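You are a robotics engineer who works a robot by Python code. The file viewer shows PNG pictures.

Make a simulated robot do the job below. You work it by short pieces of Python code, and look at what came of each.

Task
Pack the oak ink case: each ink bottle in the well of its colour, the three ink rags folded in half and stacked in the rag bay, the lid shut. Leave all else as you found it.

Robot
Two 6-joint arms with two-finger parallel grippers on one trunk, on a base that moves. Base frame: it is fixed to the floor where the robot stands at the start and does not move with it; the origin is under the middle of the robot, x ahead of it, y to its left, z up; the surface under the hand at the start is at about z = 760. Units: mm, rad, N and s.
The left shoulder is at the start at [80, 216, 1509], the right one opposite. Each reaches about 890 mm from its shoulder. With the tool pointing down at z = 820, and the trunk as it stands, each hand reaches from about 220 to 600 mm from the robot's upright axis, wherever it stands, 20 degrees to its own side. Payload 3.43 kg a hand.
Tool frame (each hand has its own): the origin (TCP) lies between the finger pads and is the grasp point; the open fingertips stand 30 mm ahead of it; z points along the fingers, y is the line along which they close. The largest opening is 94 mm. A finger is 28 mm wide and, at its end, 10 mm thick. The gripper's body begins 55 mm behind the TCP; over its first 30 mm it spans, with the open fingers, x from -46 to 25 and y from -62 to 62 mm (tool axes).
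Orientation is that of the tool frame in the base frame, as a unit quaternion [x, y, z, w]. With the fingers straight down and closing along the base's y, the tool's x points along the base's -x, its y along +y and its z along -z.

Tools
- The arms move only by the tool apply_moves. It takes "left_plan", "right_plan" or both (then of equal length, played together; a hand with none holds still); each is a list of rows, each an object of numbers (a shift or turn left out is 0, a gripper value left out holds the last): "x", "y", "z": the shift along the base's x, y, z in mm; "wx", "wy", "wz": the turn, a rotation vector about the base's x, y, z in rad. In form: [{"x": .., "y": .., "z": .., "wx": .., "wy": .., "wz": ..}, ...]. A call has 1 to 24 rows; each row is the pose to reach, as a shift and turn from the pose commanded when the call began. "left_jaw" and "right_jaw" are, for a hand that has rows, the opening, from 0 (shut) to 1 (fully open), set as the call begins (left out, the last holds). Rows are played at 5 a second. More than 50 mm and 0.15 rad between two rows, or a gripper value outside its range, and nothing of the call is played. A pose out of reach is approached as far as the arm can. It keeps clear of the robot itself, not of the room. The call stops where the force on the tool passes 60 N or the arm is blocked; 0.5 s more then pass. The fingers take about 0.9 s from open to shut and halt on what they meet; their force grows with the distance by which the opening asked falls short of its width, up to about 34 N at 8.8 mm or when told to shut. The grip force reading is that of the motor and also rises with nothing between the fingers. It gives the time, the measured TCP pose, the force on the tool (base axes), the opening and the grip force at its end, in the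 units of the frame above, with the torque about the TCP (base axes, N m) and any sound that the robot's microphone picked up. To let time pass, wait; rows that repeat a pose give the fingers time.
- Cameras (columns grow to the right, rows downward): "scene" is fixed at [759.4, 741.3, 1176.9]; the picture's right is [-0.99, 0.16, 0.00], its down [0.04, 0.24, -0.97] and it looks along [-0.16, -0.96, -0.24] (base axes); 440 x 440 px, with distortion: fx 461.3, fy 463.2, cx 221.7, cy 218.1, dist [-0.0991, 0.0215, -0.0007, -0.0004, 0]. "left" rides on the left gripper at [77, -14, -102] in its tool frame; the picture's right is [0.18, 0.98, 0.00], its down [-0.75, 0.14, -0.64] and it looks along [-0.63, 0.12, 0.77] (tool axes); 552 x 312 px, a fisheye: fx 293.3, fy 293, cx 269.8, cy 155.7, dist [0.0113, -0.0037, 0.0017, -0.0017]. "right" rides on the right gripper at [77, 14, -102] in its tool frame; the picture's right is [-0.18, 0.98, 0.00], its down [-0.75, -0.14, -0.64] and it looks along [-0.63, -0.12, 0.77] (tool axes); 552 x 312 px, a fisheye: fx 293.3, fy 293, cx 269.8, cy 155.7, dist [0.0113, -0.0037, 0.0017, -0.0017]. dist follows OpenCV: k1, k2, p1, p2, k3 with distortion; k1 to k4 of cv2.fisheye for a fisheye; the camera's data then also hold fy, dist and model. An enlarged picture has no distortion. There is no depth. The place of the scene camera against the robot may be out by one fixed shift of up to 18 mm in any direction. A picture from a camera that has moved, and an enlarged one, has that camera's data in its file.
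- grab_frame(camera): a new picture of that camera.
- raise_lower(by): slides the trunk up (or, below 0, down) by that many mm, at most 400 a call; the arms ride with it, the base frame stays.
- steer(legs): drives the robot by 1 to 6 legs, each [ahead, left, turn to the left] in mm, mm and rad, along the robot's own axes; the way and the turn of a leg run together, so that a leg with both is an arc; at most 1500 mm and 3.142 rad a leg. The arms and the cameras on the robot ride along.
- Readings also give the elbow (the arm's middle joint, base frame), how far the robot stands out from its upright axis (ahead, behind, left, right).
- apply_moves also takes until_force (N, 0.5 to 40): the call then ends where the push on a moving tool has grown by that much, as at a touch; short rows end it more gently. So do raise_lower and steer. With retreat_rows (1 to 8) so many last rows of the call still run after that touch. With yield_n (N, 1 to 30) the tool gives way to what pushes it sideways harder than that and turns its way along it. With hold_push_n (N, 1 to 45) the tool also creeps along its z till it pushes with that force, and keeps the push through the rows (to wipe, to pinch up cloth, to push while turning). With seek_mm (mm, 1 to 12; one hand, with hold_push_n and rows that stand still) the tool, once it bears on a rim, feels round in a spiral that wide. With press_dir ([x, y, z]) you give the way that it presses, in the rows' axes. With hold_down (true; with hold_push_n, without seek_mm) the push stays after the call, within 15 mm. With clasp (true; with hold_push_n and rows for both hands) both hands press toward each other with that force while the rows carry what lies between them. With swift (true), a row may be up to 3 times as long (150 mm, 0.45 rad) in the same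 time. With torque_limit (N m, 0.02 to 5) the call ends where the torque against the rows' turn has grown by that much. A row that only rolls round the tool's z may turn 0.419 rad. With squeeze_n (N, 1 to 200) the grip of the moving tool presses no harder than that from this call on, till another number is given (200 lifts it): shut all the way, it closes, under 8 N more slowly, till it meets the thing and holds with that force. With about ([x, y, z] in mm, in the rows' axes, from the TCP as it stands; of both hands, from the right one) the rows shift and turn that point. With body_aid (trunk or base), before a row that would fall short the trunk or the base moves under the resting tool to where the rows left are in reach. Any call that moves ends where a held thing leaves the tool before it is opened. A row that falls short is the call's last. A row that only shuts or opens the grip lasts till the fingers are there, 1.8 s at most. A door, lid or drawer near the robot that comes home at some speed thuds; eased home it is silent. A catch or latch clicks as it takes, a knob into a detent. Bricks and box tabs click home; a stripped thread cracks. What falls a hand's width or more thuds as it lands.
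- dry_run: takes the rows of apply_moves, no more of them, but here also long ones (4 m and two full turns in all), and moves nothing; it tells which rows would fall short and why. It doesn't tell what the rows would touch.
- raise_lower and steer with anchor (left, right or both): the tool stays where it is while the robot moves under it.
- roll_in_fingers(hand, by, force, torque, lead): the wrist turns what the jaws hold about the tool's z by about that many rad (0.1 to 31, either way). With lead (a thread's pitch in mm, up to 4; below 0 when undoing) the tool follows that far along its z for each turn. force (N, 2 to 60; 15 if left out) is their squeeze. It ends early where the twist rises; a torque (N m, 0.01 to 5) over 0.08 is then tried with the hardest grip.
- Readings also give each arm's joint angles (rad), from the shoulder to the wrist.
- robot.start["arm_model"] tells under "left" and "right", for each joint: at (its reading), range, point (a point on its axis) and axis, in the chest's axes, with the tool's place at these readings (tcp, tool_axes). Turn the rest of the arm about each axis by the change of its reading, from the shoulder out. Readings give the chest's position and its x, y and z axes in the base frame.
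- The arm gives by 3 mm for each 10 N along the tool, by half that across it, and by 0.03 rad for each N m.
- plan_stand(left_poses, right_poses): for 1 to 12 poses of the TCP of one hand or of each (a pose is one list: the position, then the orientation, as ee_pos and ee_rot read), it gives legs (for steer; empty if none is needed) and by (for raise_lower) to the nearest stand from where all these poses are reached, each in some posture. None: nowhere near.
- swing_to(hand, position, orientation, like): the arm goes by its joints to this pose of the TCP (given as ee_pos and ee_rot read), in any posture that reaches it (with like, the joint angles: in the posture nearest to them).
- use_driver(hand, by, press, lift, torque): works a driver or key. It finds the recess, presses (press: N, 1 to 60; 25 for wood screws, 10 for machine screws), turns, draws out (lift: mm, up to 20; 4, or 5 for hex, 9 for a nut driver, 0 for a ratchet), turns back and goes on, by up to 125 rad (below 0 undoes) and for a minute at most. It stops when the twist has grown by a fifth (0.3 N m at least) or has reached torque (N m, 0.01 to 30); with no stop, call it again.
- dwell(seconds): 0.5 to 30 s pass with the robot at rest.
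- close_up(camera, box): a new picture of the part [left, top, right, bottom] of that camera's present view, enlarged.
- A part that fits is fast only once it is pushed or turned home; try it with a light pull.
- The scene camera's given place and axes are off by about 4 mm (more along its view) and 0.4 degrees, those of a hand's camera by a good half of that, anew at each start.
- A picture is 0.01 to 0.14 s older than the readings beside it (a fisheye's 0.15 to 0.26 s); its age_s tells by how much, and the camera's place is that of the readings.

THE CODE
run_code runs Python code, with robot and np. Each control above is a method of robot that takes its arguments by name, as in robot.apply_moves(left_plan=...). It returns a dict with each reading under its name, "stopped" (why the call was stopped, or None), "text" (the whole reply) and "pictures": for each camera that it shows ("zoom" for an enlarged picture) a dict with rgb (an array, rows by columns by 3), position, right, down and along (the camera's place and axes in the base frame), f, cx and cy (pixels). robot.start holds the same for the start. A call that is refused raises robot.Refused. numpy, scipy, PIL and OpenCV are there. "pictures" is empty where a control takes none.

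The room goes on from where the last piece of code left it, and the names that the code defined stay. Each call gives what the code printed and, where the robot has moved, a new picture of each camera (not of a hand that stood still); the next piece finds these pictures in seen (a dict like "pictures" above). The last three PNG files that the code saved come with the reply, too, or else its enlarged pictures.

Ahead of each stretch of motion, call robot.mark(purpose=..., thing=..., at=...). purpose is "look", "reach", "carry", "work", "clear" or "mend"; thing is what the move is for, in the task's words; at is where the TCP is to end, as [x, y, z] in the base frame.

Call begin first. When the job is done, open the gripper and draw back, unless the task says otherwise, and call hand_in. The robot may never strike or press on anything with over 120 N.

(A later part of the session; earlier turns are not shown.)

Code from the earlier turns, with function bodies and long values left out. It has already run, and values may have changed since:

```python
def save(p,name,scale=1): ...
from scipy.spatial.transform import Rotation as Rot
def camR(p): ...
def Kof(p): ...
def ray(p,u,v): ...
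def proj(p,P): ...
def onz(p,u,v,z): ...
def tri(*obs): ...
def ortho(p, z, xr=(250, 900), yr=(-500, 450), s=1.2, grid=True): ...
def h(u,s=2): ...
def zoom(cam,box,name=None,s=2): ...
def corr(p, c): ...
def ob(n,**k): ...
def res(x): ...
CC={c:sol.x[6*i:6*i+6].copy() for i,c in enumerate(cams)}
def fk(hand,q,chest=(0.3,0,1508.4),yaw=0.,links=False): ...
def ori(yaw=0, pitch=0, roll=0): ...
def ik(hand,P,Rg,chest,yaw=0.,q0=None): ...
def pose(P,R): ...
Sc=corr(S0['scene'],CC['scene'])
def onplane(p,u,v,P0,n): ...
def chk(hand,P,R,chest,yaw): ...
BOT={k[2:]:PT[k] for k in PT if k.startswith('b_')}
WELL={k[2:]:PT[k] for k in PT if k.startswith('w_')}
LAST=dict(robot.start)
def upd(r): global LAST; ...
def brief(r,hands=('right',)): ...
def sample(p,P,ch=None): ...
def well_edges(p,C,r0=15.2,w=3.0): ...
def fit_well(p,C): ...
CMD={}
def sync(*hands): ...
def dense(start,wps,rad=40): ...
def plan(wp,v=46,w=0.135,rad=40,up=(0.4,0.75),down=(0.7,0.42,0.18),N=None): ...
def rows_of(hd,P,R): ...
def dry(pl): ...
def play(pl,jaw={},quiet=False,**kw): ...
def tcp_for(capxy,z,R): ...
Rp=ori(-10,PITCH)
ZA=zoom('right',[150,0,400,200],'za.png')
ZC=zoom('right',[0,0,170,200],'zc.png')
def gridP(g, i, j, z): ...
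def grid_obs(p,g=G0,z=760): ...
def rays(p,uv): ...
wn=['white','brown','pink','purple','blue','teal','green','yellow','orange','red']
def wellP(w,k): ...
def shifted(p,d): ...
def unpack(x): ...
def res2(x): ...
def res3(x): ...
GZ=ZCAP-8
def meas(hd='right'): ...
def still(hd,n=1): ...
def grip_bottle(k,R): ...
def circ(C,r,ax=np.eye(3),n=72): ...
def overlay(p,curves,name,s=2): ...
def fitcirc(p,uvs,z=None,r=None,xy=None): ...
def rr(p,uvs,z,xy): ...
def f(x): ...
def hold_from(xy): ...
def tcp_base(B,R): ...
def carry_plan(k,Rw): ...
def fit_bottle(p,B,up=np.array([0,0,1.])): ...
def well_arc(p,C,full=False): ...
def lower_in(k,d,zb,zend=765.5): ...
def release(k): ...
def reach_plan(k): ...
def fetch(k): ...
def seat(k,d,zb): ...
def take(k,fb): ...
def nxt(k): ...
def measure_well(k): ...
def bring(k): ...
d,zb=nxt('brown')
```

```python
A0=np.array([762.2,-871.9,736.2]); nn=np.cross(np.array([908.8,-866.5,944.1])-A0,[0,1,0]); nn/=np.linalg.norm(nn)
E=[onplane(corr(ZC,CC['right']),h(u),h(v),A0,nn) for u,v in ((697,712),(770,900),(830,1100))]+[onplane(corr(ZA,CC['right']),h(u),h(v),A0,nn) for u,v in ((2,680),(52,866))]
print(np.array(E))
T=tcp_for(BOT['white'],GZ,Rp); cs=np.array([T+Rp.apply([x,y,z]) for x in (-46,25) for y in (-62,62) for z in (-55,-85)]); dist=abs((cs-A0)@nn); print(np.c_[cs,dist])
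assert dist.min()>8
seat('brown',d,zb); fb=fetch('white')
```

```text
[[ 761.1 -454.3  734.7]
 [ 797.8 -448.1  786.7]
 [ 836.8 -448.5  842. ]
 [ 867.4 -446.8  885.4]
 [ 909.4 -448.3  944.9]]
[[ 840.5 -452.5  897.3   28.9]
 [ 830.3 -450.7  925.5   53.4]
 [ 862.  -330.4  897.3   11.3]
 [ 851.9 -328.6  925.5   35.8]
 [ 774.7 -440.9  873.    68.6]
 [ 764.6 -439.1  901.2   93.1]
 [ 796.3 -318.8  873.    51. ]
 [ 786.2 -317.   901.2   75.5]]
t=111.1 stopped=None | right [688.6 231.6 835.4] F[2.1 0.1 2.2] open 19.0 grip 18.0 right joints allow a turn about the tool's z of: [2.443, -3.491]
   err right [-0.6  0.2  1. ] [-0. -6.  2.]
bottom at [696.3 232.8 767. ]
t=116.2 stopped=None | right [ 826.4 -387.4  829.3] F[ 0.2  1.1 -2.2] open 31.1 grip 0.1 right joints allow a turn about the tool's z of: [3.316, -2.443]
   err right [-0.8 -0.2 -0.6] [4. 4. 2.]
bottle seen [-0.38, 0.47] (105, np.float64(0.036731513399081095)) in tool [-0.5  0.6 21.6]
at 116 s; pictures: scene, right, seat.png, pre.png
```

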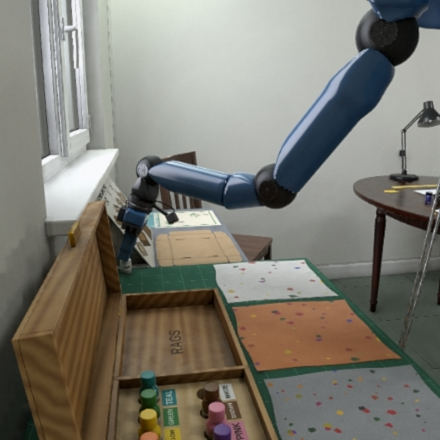

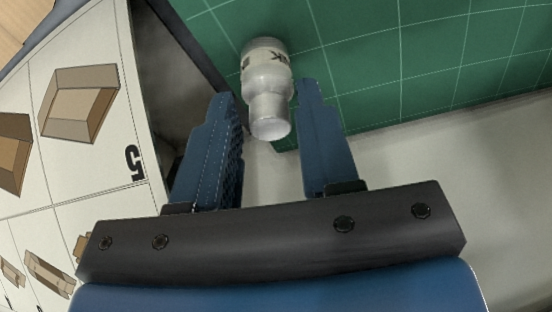

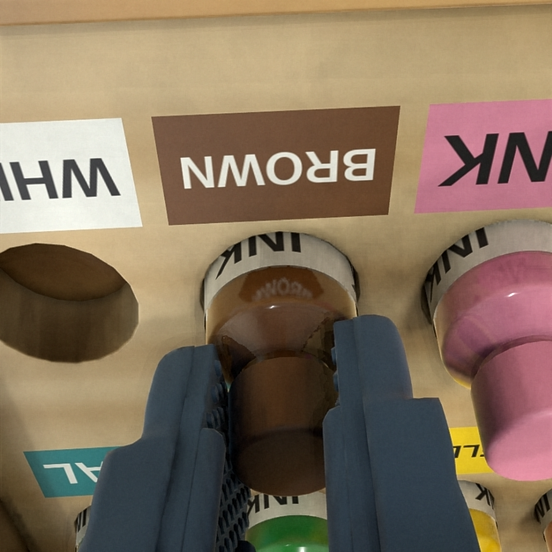

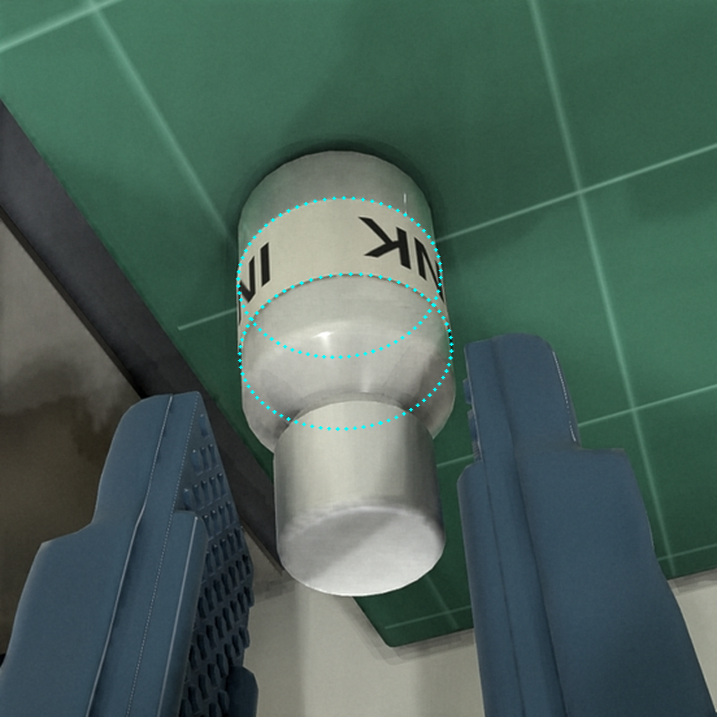

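```python
take('white',fb); d,zb=bring('white')
```

```text
grip 117.1 19.0 18.2
held [15.5  0.  67.8] (103, np.float64(0.049556560938944116))
t=121.6 stopped=None | right [687.7 189.  860.9] F[-0.7  2.2 -1.2] open 19.0 grip 18.0 right joints allow a turn about the tool's z of: [2.443, -3.316]
   err right [-0.7 -0.3 -0.3] [ 0. -0. -2.]
age 0.176 bottle [-0.21, -0.01, -0.0] (102, np.float64(0.08670330903866663)) well [-0.23, -0.97, 0.0] (27, np.float64(0.03559714427102456)) corr [0.31, -0.66] z 791.8654328462649
at 122 s; pictures: scene, right, hov.png
```

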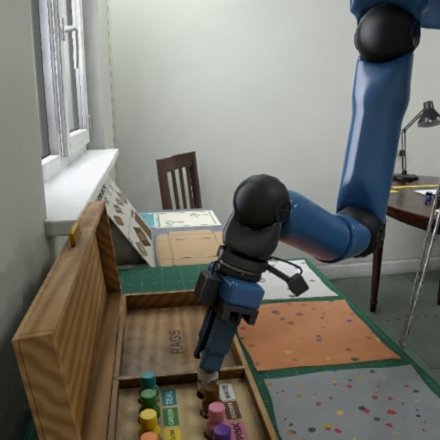

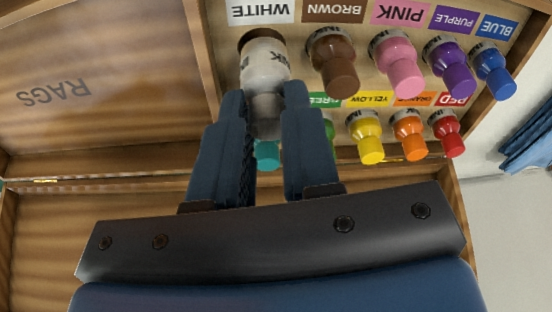

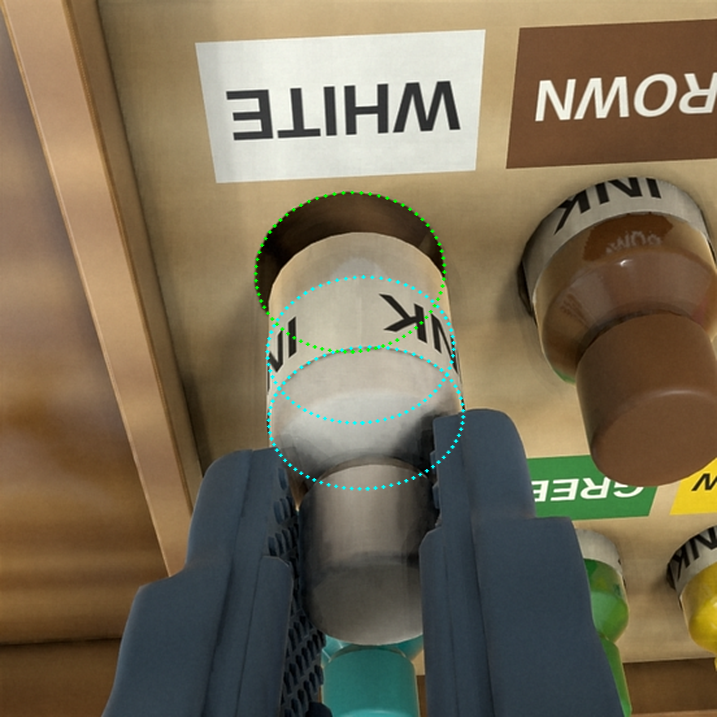

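```python
seat('white',d,zb)
def RL(p): return ori(0,p,-90)
def RR(p): return ori(0,p,90)
print(RL(0).apply([1,0,0]),RR(0).apply([1,0,0]),RL(30).apply([0,0,1]))
def tip2tcp(T,R): return np.array(T,float)-R.apply([0,0,30])
ch=[10,-10,1303]
for nm,x,yc,z,p in (('grey',478,260,762,0),('or',478,-13,762,0),('white',480,-286,762,0),('grey up',490,260,930,25),('or up',490,-13,930,25),('white up',490,-286,930,25),('bay hi',790,2,930,30),('bay touch',810,2,875,30),('bay end',690,2,775,30)):
    print(nm,'L',chk('left',tip2tcp([x,yc+90,z],RL(p)),RL(p),ch,0)); print(nm,'R',chk('right',tip2tcp([x,yc-90,z],RR(p)),RR(p),ch,0))
save(ortho(Sc,762,(320,640),(-440,330),1.5),'o.png')
```

```text
t=123.2 stopped=None | right [688.6 188.8 836. ] F[ 0.5 -0.9  2.2] open 19.0 grip 17.8 right joints allow a turn about the tool's z of: [2.443, -3.491]
   err right [-0.1  0.2  1.1] [-0. -2.  0.]
bottom at [697.3 190.3 767. ]
[-0.  1.  0.] [-0. -1.  0.] [ 0.5  0.  -0.9]
grey L q [0.36, 0.17, 1.66, 0.0, -1.83, -1.93] err 0.0 elbow [181. 240. 952.]
grey R q [-0.79, 0.6, 0.99, 0.0, -1.6, -0.78] err 0.0 elbow [ 255.  -57. 1026.]
or L q [-0.32, 0.16, 1.68, 0.0, -1.83, -1.25] err 0.0 elbow [178. 176. 951.]
or R q [-0.31, 0.15, 1.68, 0.0, -1.83, -1.27] err 0.0 elbow [ 176. -198.  950.]
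white L q [-0.8, 0.63, 0.95, 0.0, -1.58, -0.77] err 0.0 elbow [ 258.   32. 1031.]
white R q [0.37, 0.18, 1.64, -0.0, -1.82, -1.94] err 0.0 elbow [ 185. -262.  953.]
grey up L q [0.45, 0.12, 2.22, 0.2, -1.94, -1.91] err 0.0 elbow [162. 240. 948.]
grey up R q [-0.92, 0.51, 1.63, -0.36, -1.84, -0.8] err 0.0 elbow [ 216.  -59. 1005.]
or up L q [-0.4, 0.11, 2.24, -0.18, -1.94, -1.27] err 0.0 elbow [159. 176. 947.]
or up R q [-0.39, 0.1, 2.25, -0.17, -1.94, -1.28] err 0.0 elbow [ 157. -198.  946.]
white up L q [-0.93, 0.52, 1.6, -0.36, -1.84, -0.79] err 0.0 elbow [ 217.   36. 1007.]
white up R q [0.46, 0.13, 2.21, 0.2, -1.94, -1.92] err 0.0 elbow [ 164. -263.  948.]
bay hi L q [-0.19, 0.78, 1.11, -0.1, -1.37, -1.38] err 0.0 elbow [ 365.  152. 1071.]
bay hi R q [-0.23, 0.79, 1.07, -0.12, -1.36, -1.34] err 0.0 elbow [ 367. -160. 1076.]
bay touch L q [-0.19, 0.84, 0.82, -0.1, -1.14, -1.37] err 0.0 elbow [ 379.  151. 1088.]
bay touch R q [-0.22, 0.86, 0.77, -0.12, -1.13, -1.32] err 0.0 elbow [ 381. -159. 1095.]
bay end L q [-0.23, 0.4, 1.26, -0.13, -1.16, -1.32] err 0.0 elbow [261. 165. 984.]
bay end R q [-0.28, 0.42, 1.23, -0.15, -1.15, -1.27] err 0.0 elbow [ 265. -176.  988.]
at 124 s; pictures: scene, right, seat.png, o.png
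```

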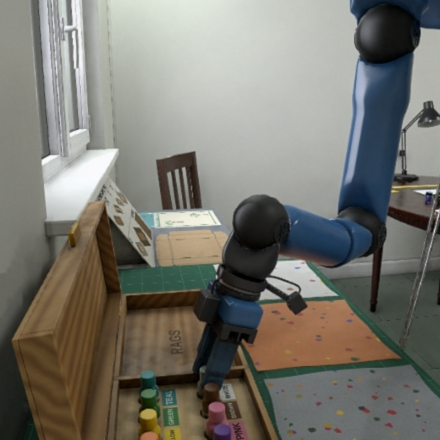

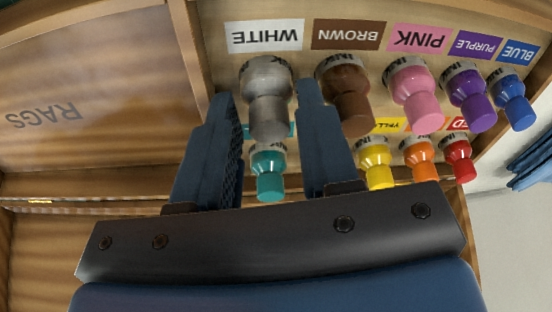

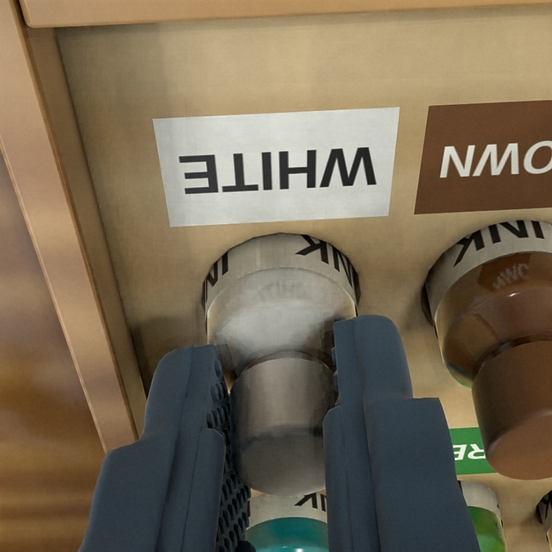

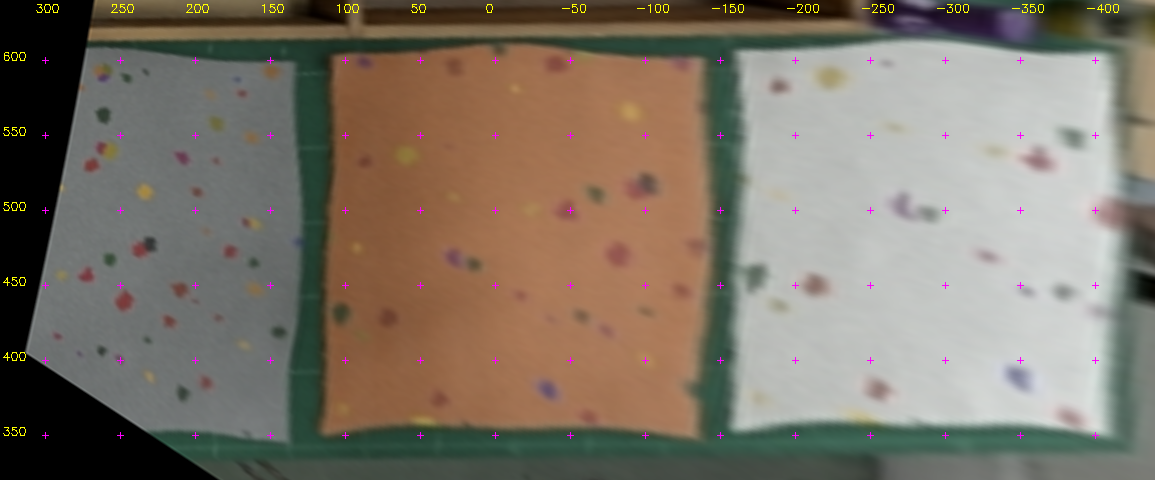

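```python
P0,R_=CMD['right']; T=P0+[0,0,95]
robot.mark(purpose='clear',thing='white ink bottle',at=T.tolist())
play(plan({'right':[(T,R_)]},down=(0.7,0.35)))
cp=np.array(LAST['chest position'][:2]); th=np.arctan2(LAST['chest axes'][0][1],LAST['chest axes'][0][0]); dv=np.array([5,-8])-cp
v=Rot.from_rotvec([0,0,-th/2]).apply([*dv,0])[:2]/np.sinc(th/2/np.pi); print(v,th)
robot.mark(purpose='reach',thing='orange ink rag',at=[535,-185,930])
r=upd(robot.steer(legs=[[float(v[0]),float(v[1]),float(-th)]])); brief(r,('left','right')); print(r['chest position'],r['chest axes']); sync('left','right')
```

```text
t=125.2 stopped=None | right [688.1 188.6 929.6] F[ 0.4 -1.9  0.4] open 31.1 grip 0.1 right joints allow a turn about the tool's z of: [2.443, -3.316]
   err right [-0.6 -0.  -0.3] [-0. -2.  0.]
[-157.7  -43.5] 0.5308672346066685
t=127.3 stopped=None | left [497.4 248.8 969.8] F[0.1 0.4 1. ] open 93.9 grip 0.0 | right [ 528.7 -189.2  929. ] F[-0.6 -0.9  0.6] open 31.1 grip 0.0
[3.8, -6.8, 1303.6] [[0.9999, -0.01, -0.0014], [0.01, 0.9999, -0.0008], [0.0014, 0.0008, 1.0]]
at 127 s; pictures: scene, right, left
```

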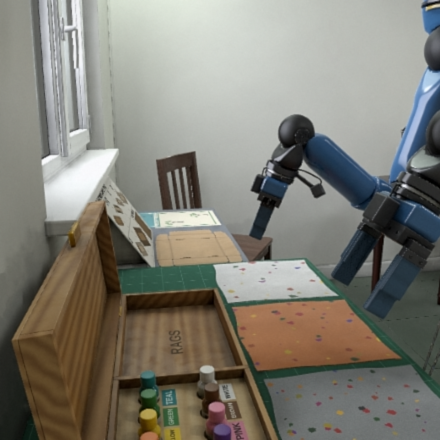

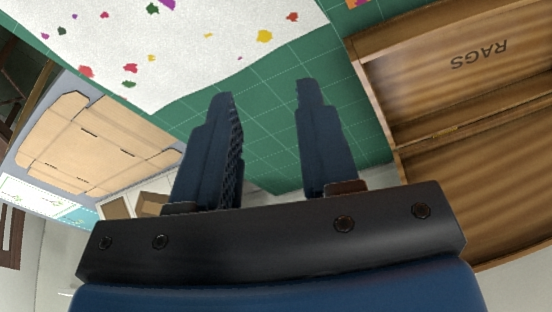

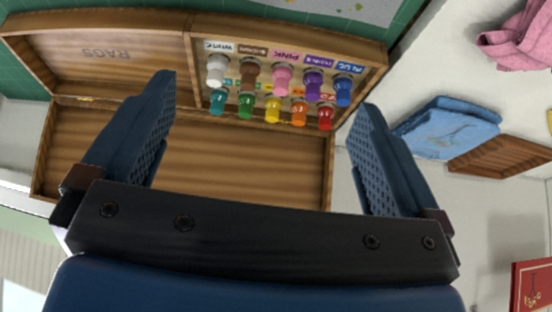

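```python
HS=86; OPEN=44
def hover_plan(x,yc,z=790):
    return plan({'left':[(tip2tcp([x,yc+HS,z],RL(0)),RL(0))],'right':[(tip2tcp([x,yc-HS,z],RR(0)),RR(0))]},w=0.14)
pl=hover_plan(479,-13); dry(pl)
robot.mark(purpose='reach',thing='orange ink rag',at=pl['right'][0][-1].tolist())
r=play(pl,jaw={'left':OPEN,'right':OPEN})
def both_ortho(z,xr,yr,s,name):
    P={hd:corr(robot.grab_frame(camera=hd)['pictures'][hd],CC[hd]) for hd in ('left','right')}
    save(np.hstack([ortho(P[hd],z,xr,yr,s) for hd in P]),name); return P
PP=both_ortho(762,(320,640),(-170,150),2.2,'o.png')
```

```text
18 rows: every row is in reach
t=131.2 stopped=None | left [477.3  72.4 820.7] F[-1.5  0.6  2.1] open 43.5 grip 0.0 | right [477.9 -99.5 820.5] F[0.6 1.2 2.9] open 44.1 grip 0.0 left joints allow a turn about the tool's z of: [1.745, -4.189] right joints allow a turn about the tool's z of: [4.189, -1.745]
   err left [-1.7 -0.6  0.7] [ 1. -4.  3.]
   err right [-1.1 -0.5  0.5] [ 4. -1.  3.]
at 131 s; pictures: scene, right, left, o.png
```

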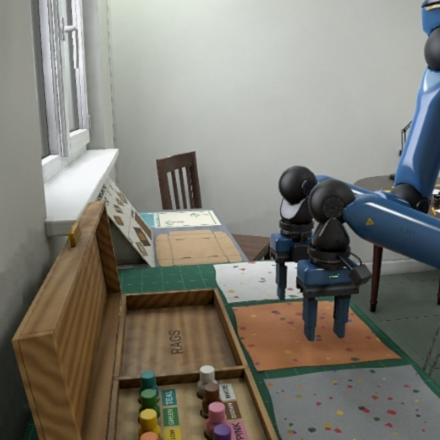

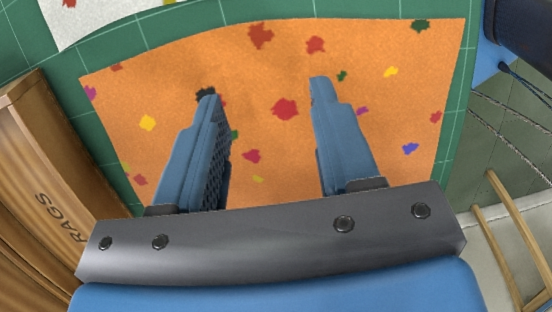

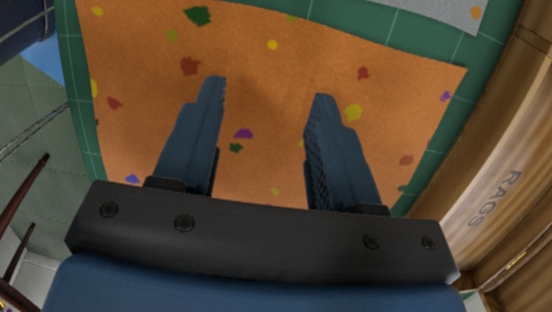

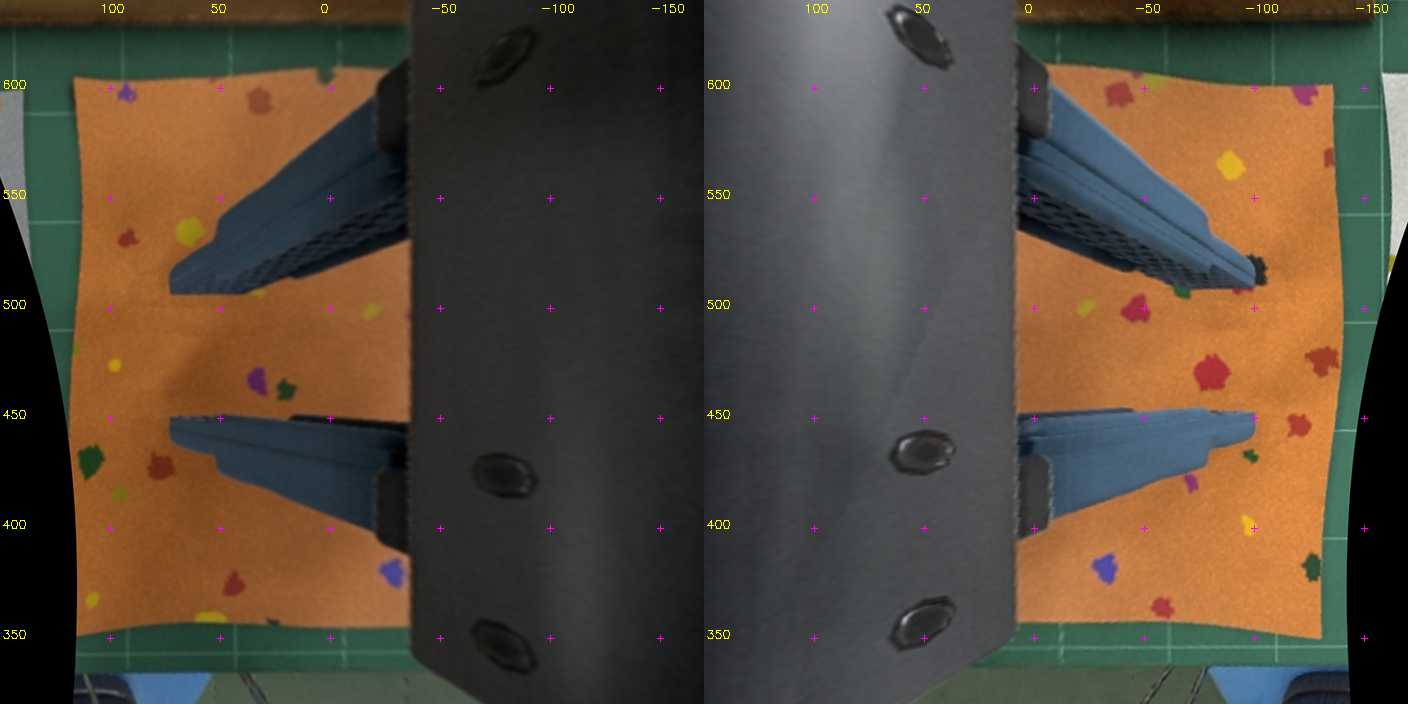

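```python
def still2(n):
    return {hd:still(hd,n)[hd] for hd in ('left','right')}
def set_down(TL,TR,name,z=763.5):
    tg={}
    for hd,T,R in (('left',TL,RL(0)),('right',TR,RR(0))):
        e=meas(hd)[0]-CMD[hd][0]; tg[hd]=[(tip2tcp([T[0],T[1],z],R)-e,R)]
    robot.mark(purpose='reach',thing=name,at=tg['right'][0][0].tolist())
    return play(plan(tg,v=20,up=(0.6,),down=(0.6,0.25)))
set_down((481.5,75.5),(477,-96.5),'orange ink rag')
robot.mark(purpose='work',thing='orange ink rag',at=CMD['right'][0].tolist())
r=play(still2(3),hold_push_n=7)
zoom('left',[170,0,370,200],'zl.png',1.3);zoom('right',[170,0,370,200],'zr.png',1.3);
```

```text
t=132.2 stopped=None | left [481.7  74.9 793.4] F[-2.3  1.2  1.4] open 43.5 grip 0.2 | right [476.8 -97.2 792.9] F[0.3 1.9 2.8] open 44.1 grip 0.1 left joints allow a turn about the tool's z of: [1.745, -4.189] right joints allow a turn about the tool's z of: [4.189, -1.745]
   err left [-1.5 -1.2  0.6] [ 1. -1.  3.]
   err right [-1.3 -1.2 -0.1] [ 3. -0.  3.]
t=133.0 stopped=None | left [481.9  74.9 791.5] F[-1.6  0.2  5.4] open 43.5 grip 0.0 | right [477.2 -96.3 791.5] F[-0.8  1.4  6.6] open 44.1 grip 0.1 left joints allow a turn about the tool's z of: [1.745, -4.189] right joints allow a turn about the tool's z of: [4.189, -1.745]
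   err left [-1.3 -1.2 -1.3] [ 1. -4.  3.]
   err right [-0.9 -0.3 -1.5] [ 4. -1.  3.]
at 133 s; pictures: scene, right, left, zl.png, zr.png
```

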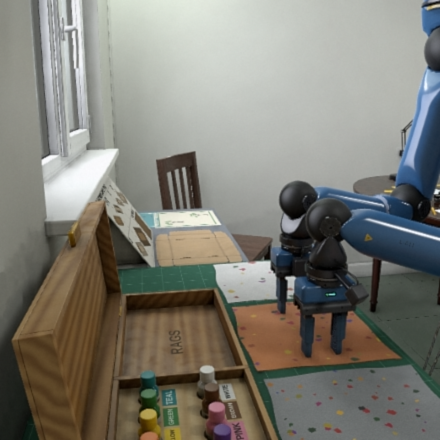

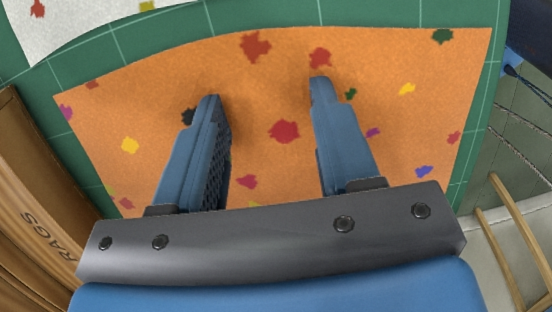

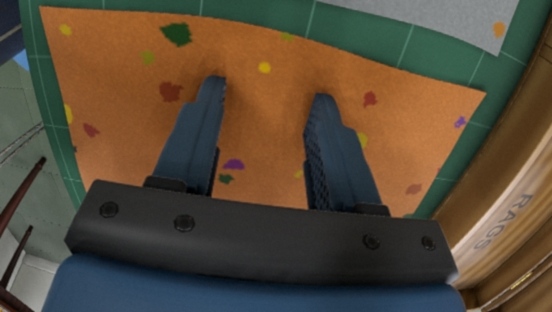

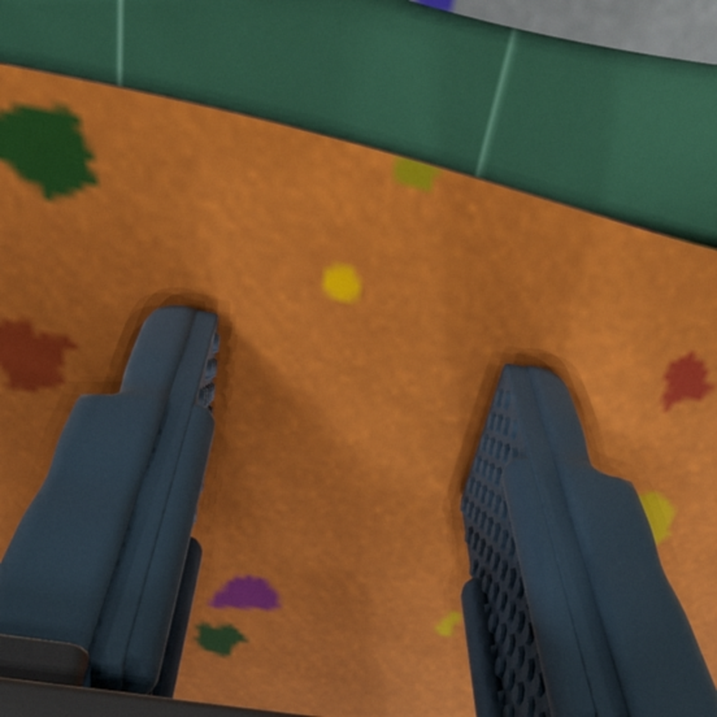

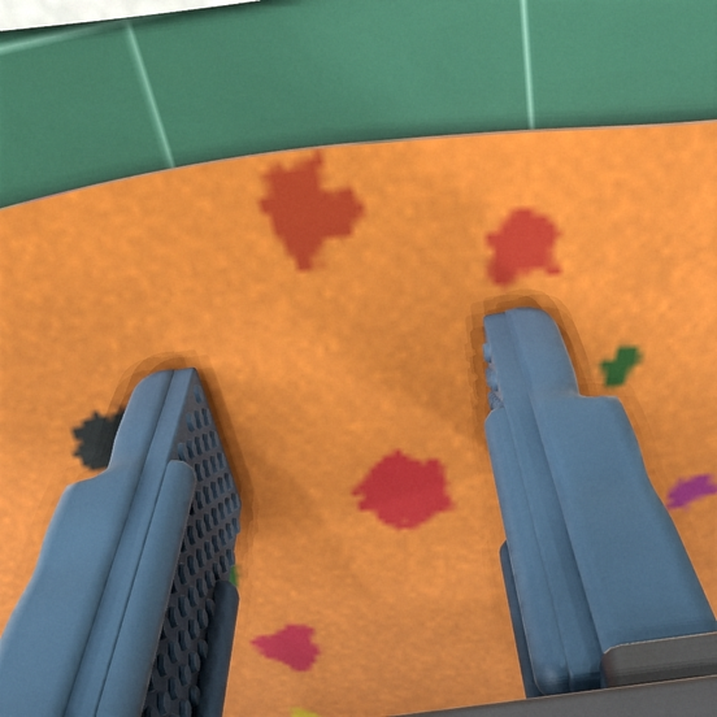

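```python
r=play(still2(5),jaw={'left':0,'right':0},hold_push_n=7,squeeze_n=200)
zoom('left',[170,0,370,200],'zl.png',1.3);zoom('right',[170,0,370,200],'zr.png',1.3);zoom('scene',[220,230,420,400],'zs.png',2);
```

```text
t=139.0 stopped=None | left [482.6  74.9 791.5] F[-1.1 -0.4  7.3] open 2.2 grip 33.4 | right [476.6 -96.3 791.6] F[0.9 2.1 7.2] open 4.3 grip 6.6 left joints allow a turn about the tool's z of: [1.745, -4.189] right joints allow a turn about the tool's z of: [4.189, -1.745]
   err left [0.7 0.  0. ] [-1. -7. -3.]
   err right [-0.6  0.   0.1] [ 0.  0. -3.]
at 139 s; pictures: scene, right, left, zl.png, zr.png, zs.png
```

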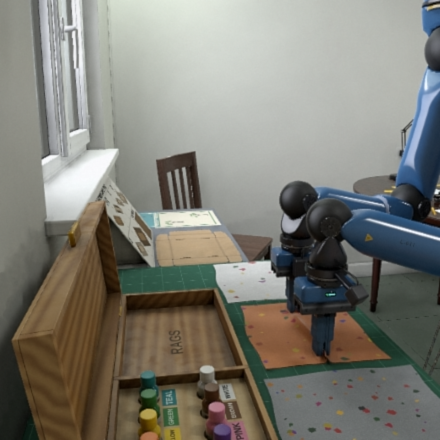

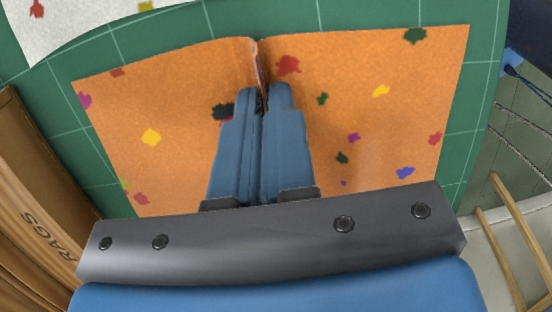

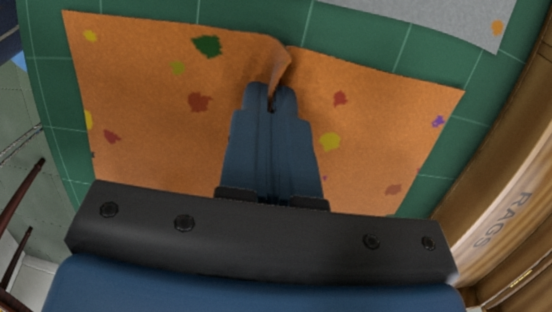

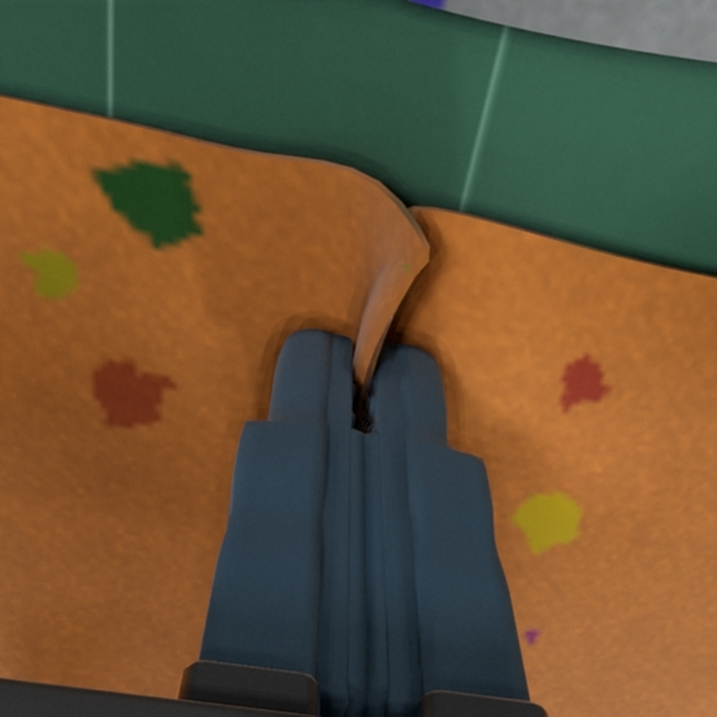

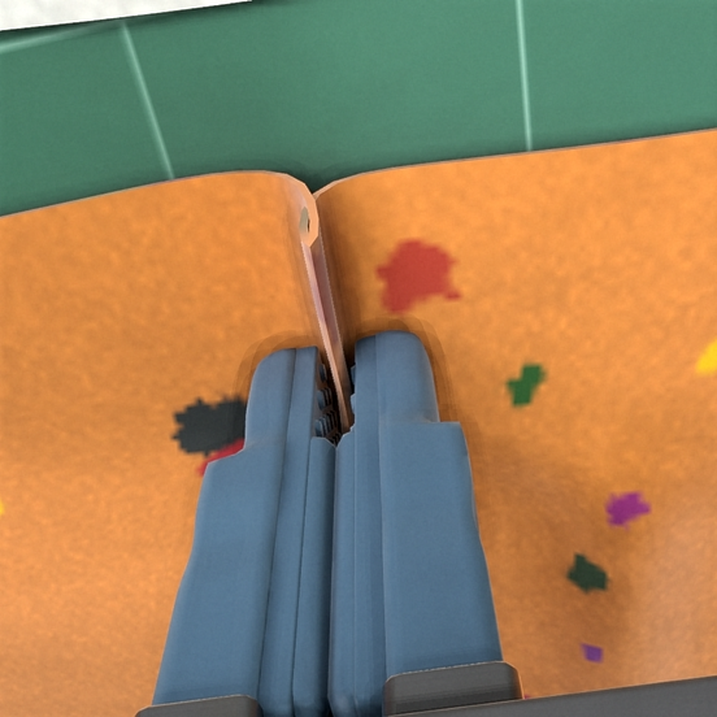

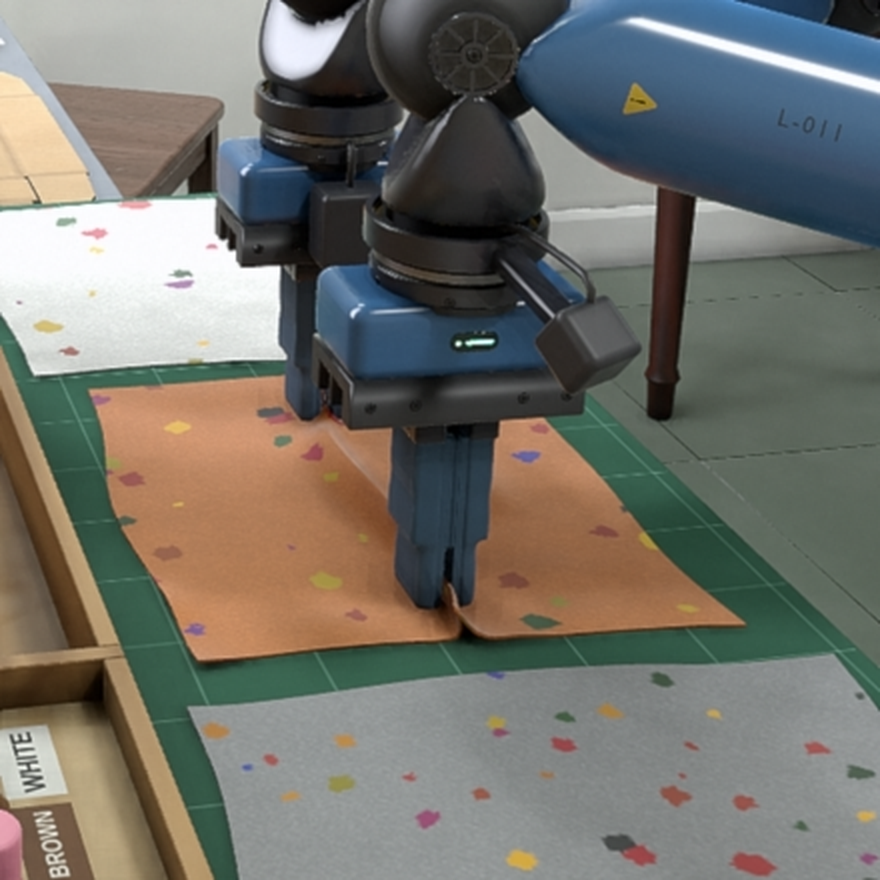

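```python
r=play(still('right'),jaw={'right':0},squeeze_n=200); brief(r,('left','right'))
PP=both_ortho(762,(320,640),(-170,150),2.2,'o.png')
```

```text
t=139.3 stopped=None | right [476.6 -96.3 791.6] F[0.8 2.1 7.2] open 4.3 grip 6.2 right joints allow a turn about the tool's z of: [4.189, -1.745]
   err right [0. 0. 0.] [0. 0. 0.]
t=139.3 stopped=None | left [482.6  74.9 791.5] F[-1.1 -0.7  7.2] open 2.2 grip 34.2 | right [476.6 -96.3 791.6] F[0.8 2.1 7.2] open 4.3 grip 6.2 right joints allow a turn about the tool's z of: [4.189, -1.745]
at 139 s; pictures: scene, o.png
```

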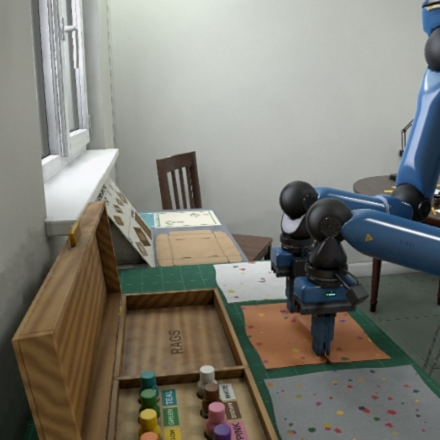

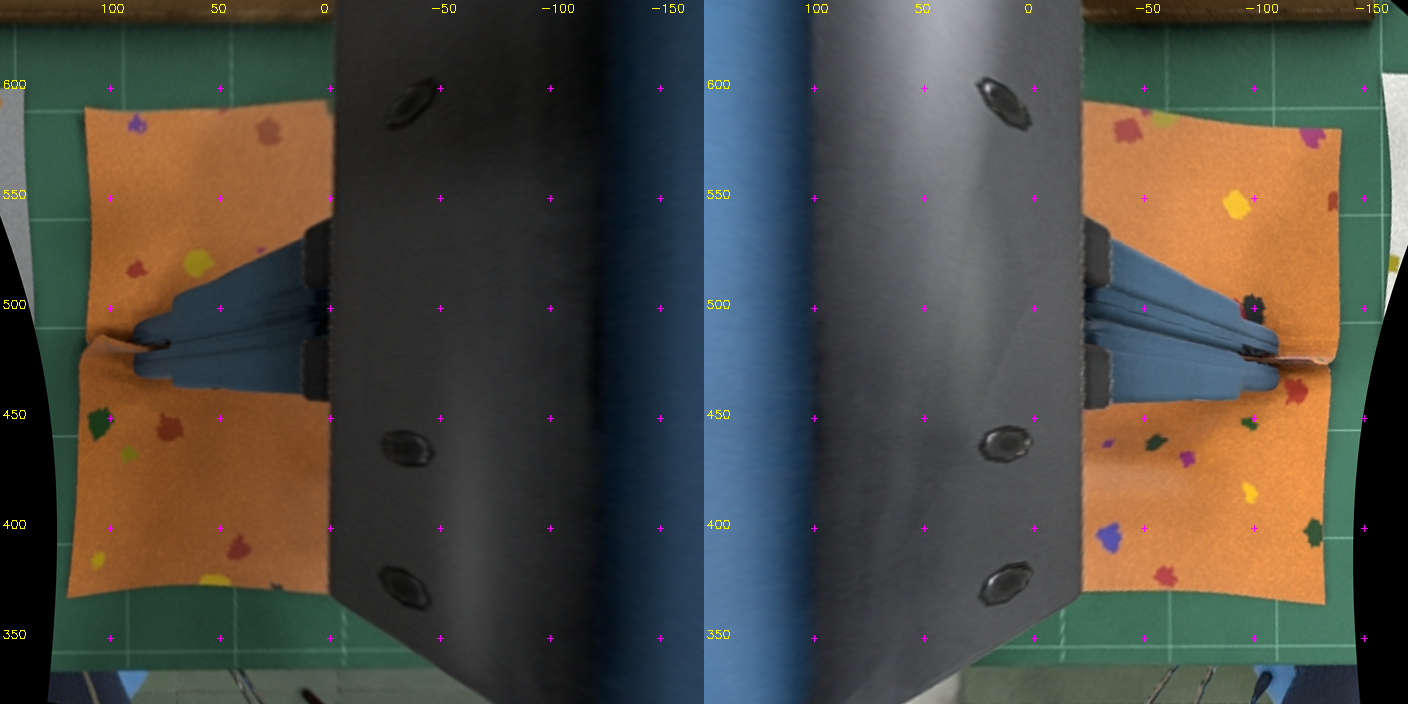

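```python
r=play(still('right'),jaw={'right':0},squeeze_n=30); brief(r,('left','right')); print(r['text'])
```

```text
t=139.9 stopped=None | right [477.1 -96.  791.9] F[0.2 3.2 7.6] open 2.2 grip 32.7 right joints allow a turn about the tool's z of: [4.189, -1.745]
   err right [0.5 0.3 0.3] [ 3. -3. -0.]
t=139.9 stopped=None | left [482.6  74.9 791.5] F[-1.9 -0.6  6.8] open 2.2 grip 33.9 | right [477.1 -96.  791.9] F[0.2 3.2 7.6] open 2.2 grip 32.7 right joints allow a turn about the tool's z of: [4.189, -1.745]
time: 139.9
left_ee_pos: [482.6, 74.9, 791.5]
left_ee_rot: [0.707, 0.707, 0.003, 0.003]
left_wrist_force: [-1.9, -0.6, 6.8]
left_mean force: [-1.5, -0.38, 7.53]
left_moment: [-0.24, -0.38, 0.09]
left_opening: 2.2
left_grasp_force: 33.9
left_joint angles: [-0.311, 0.182, 0.0, 1.639, -0.002, -1.812, -1.251]
left_elbow: [180.0, 175.0, 954.0]
right_ee_pos: [477.1, -96.0, 791.9]
right_ee_rot: [0.707, -0.707, -0.001, -0.004]
right_wrist_force: [0.2, 3.2, 7.6]
right_mean force: [0.96, 2.22, 6.37]
right_moment: [-0.29, 0.0, 0.36]
right_opening: 2.2
right_grasp_force: 32.7
right_joint angles: [-0.319, 0.176, 0.0, 1.648, 0.005, -1.819, -1.26]
right_elbow: [175.0, -194.0, 953.0]
right joints allow a turn about the tool's z of: [4.189, -1.745]
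trunk travel left (down, up): [-635.0, 205.0]
robot x, y, heading: [0.2, -6.0, -0.011]
stands out: [530.0, 340.0, 310.0, 310.0]
chest position: [1.4, -7.9, 1303.6]
chest axes: [[1.0, -0.0094, 0.0005], [0.0094, 1.0, -0.0001], [-0.0005, 0.0001, 1.0]]
at 140 s; pictures: scene
```

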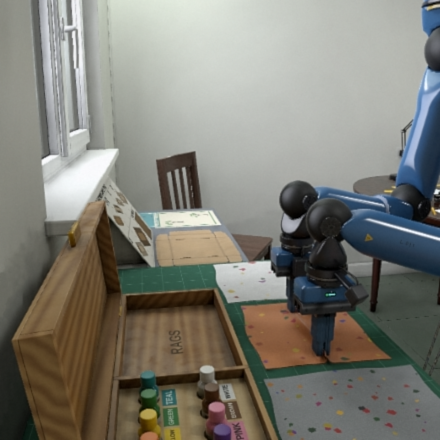

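```python
for hd in CMD: CMD[hd]=(CMD[hd][0]+[0,0,-2.],CMD[hd][1])
RF={'left':RL,'right':RR}; BAYY=3.0
def tip(hd): P,R=meas(hd); return P+R.apply([0,0,30])
def lift_plan(x_end=770,z=925):
    tl,tr=tip('left'),tip('right'); half=np.linalg.norm(tl-tr)/2-0.5; yc=(tl[1]+tr[1])/2; wp={}
    for hd,sg in (('left',1),('right',-1)):
        R=RF[hd]; ws=[(tip2tcp([492,yc+sg*half,z],R(27)),R(27),55)]
        if abs(yc-BAYY)>60: ws.append((tip2tcp([560,BAYY+sg*half+np.sign(yc)*25,z+5],R(28)),R(28),70))
        ws.append((tip2tcp([x_end,BAYY+sg*half,z],R(30)),R(30))); wp[hd]=ws
    return plan(wp,v=36,up=(0.3,0.6,0.85),down=(0.8,0.6,0.4,0.22,0.08))
pl=lift_plan(); dry(pl)
robot.mark(purpose='carry',thing='orange ink rag',at=pl['right'][0][-1].tolist())
r=play(pl)
ZS=zoom('scene',[80,200,320,440],'zs.png',2.2)
```

```text
16 rows: every row is in reach
t=143.5 stopped=None | left [754.5  88.9 950. ] F[-2.8 -1.5 -1.6] open 2.2 grip 34.0 | right [755.4 -81.7 951.6] F[ 0.8 -0.6  3.1] open 2.2 grip 31.8 left joints allow a turn about the tool's z of: [1.571, -4.363] right joints allow a turn about the tool's z of: [4.189, -1.571]
   err left [-0.5  1.  -1. ] [ 1. 12. -3.]
   err right [0.4 0.2 0.6] [-3.  6.  1.]
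at 144 s; pictures: scene, right, left, zs.png
```

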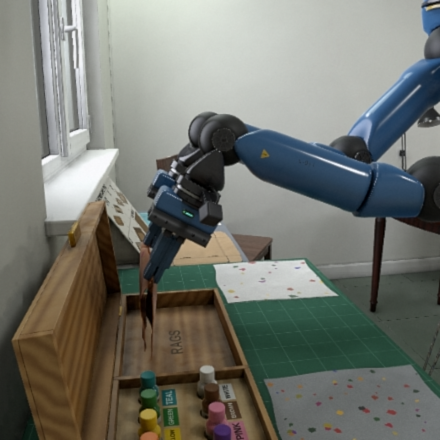

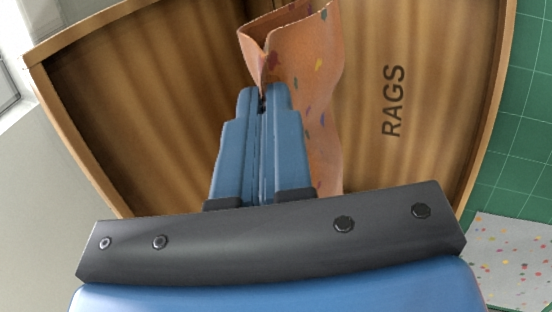

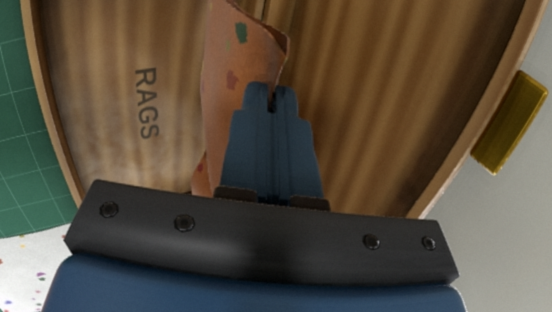

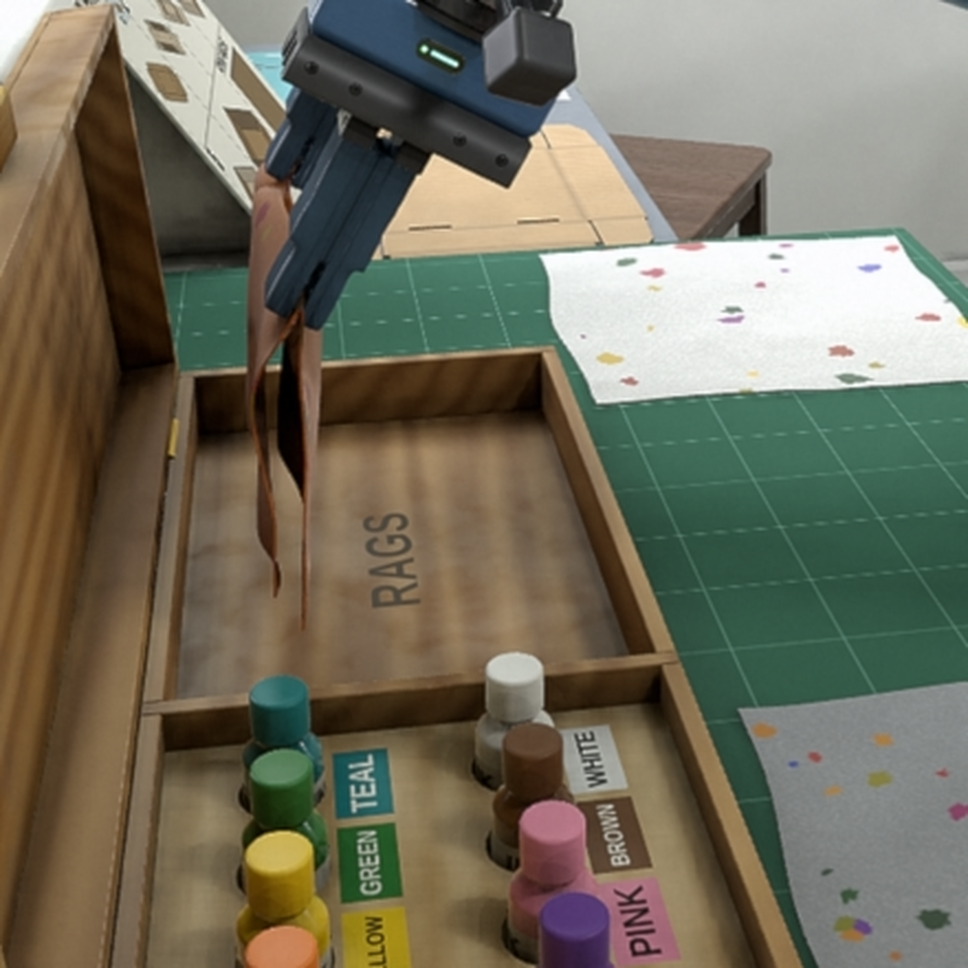

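```python
ZSc=corr(ZS,CC['scene'])
for uv in ((303,629),(276,597),(300,312)):
    print([onplane(ZSc,h(uv[0],2.2),h(uv[1],2.2),np.array([0,y,0]),np.array([0,1.,0])) for y in (103,120,130)])
print(tip('left'),tip('right'))
# bay corners
for uv,z in (((196,376),800),((541,351),800),((655,654),800),((168,699),800),((196,437),767),((541,410),767)): print(onz(ZSc,h(uv[0],2.2),h(uv[1],2.2),z))
```

```text
[array([769.1, 103. , 795. ]), array([768.9, 120. , 805.1]), array([768.8, 130. , 811.1])]
[array([779.1, 103. , 810. ]), array([778.6, 120. , 819.7]), array([778.4, 130. , 825.5])]
[array([765.3, 103. , 928.9]), array([765.2, 120. , 935.5]), array([765.1, 130. , 939.4])]
[769.2  88.9 923.8] [770.2 -81.8 925.5]
[ 821.7 -145.2  800. ]
[ 638.6 -149.8  800. ]
[636.3 150.4 800. ]
[818.4 151.6 800. ]
[ 823.2 -141.8  767. ]
[ 639.2 -146.5  767. ]
at 144 s; pictures: none, as the robot has not moved
```

```python
def lay_plan(dz=0,xe=686,pts=None):
    wp={}
    for hd in ('left','right'):
        y=(CMD[hd][0]+CMD[hd][1].apply([0,0,30]))[1]; R=RF[hd](30)
        wp[hd]=[(tip2tcp([x,y,z+dz],R),R,r_) for x,z,r_ in (pts or ((803,890,10),(770,868,25),(xe,779,10)))]
    return plan(wp,v=17,up=(0.5,0.85),down=(0.75,0.45,0.15))
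pl=lay_plan(); dry(pl)
robot.mark(purpose='carry',thing='orange ink rag',at=pl['right'][0][-1].tolist())
r=play(pl)
ZS=zoom('scene',[100,240,280,420],'zs.png',2.2)
```

```text
15 rows: every row is in reach
t=147.8 stopped=None | left [670.   88.7 804.1] F[-0.7  1.1  1.4] open 2.2 grip 33.8 | right [671.4 -81.6 806.1] F[0.2 0.8 6.4] open 2.2 grip 32.0 left joints allow a turn about the tool's z of: [1.571, -4.189] right joints allow a turn about the tool's z of: [4.189, -1.745]
   err left [-1.   0.8 -0.9] [-1. 10. -3.]
   err right [0.4 0.3 1.1] [-3.  3.  1.]
at 148 s; pictures: scene, right, left, zs.png
```

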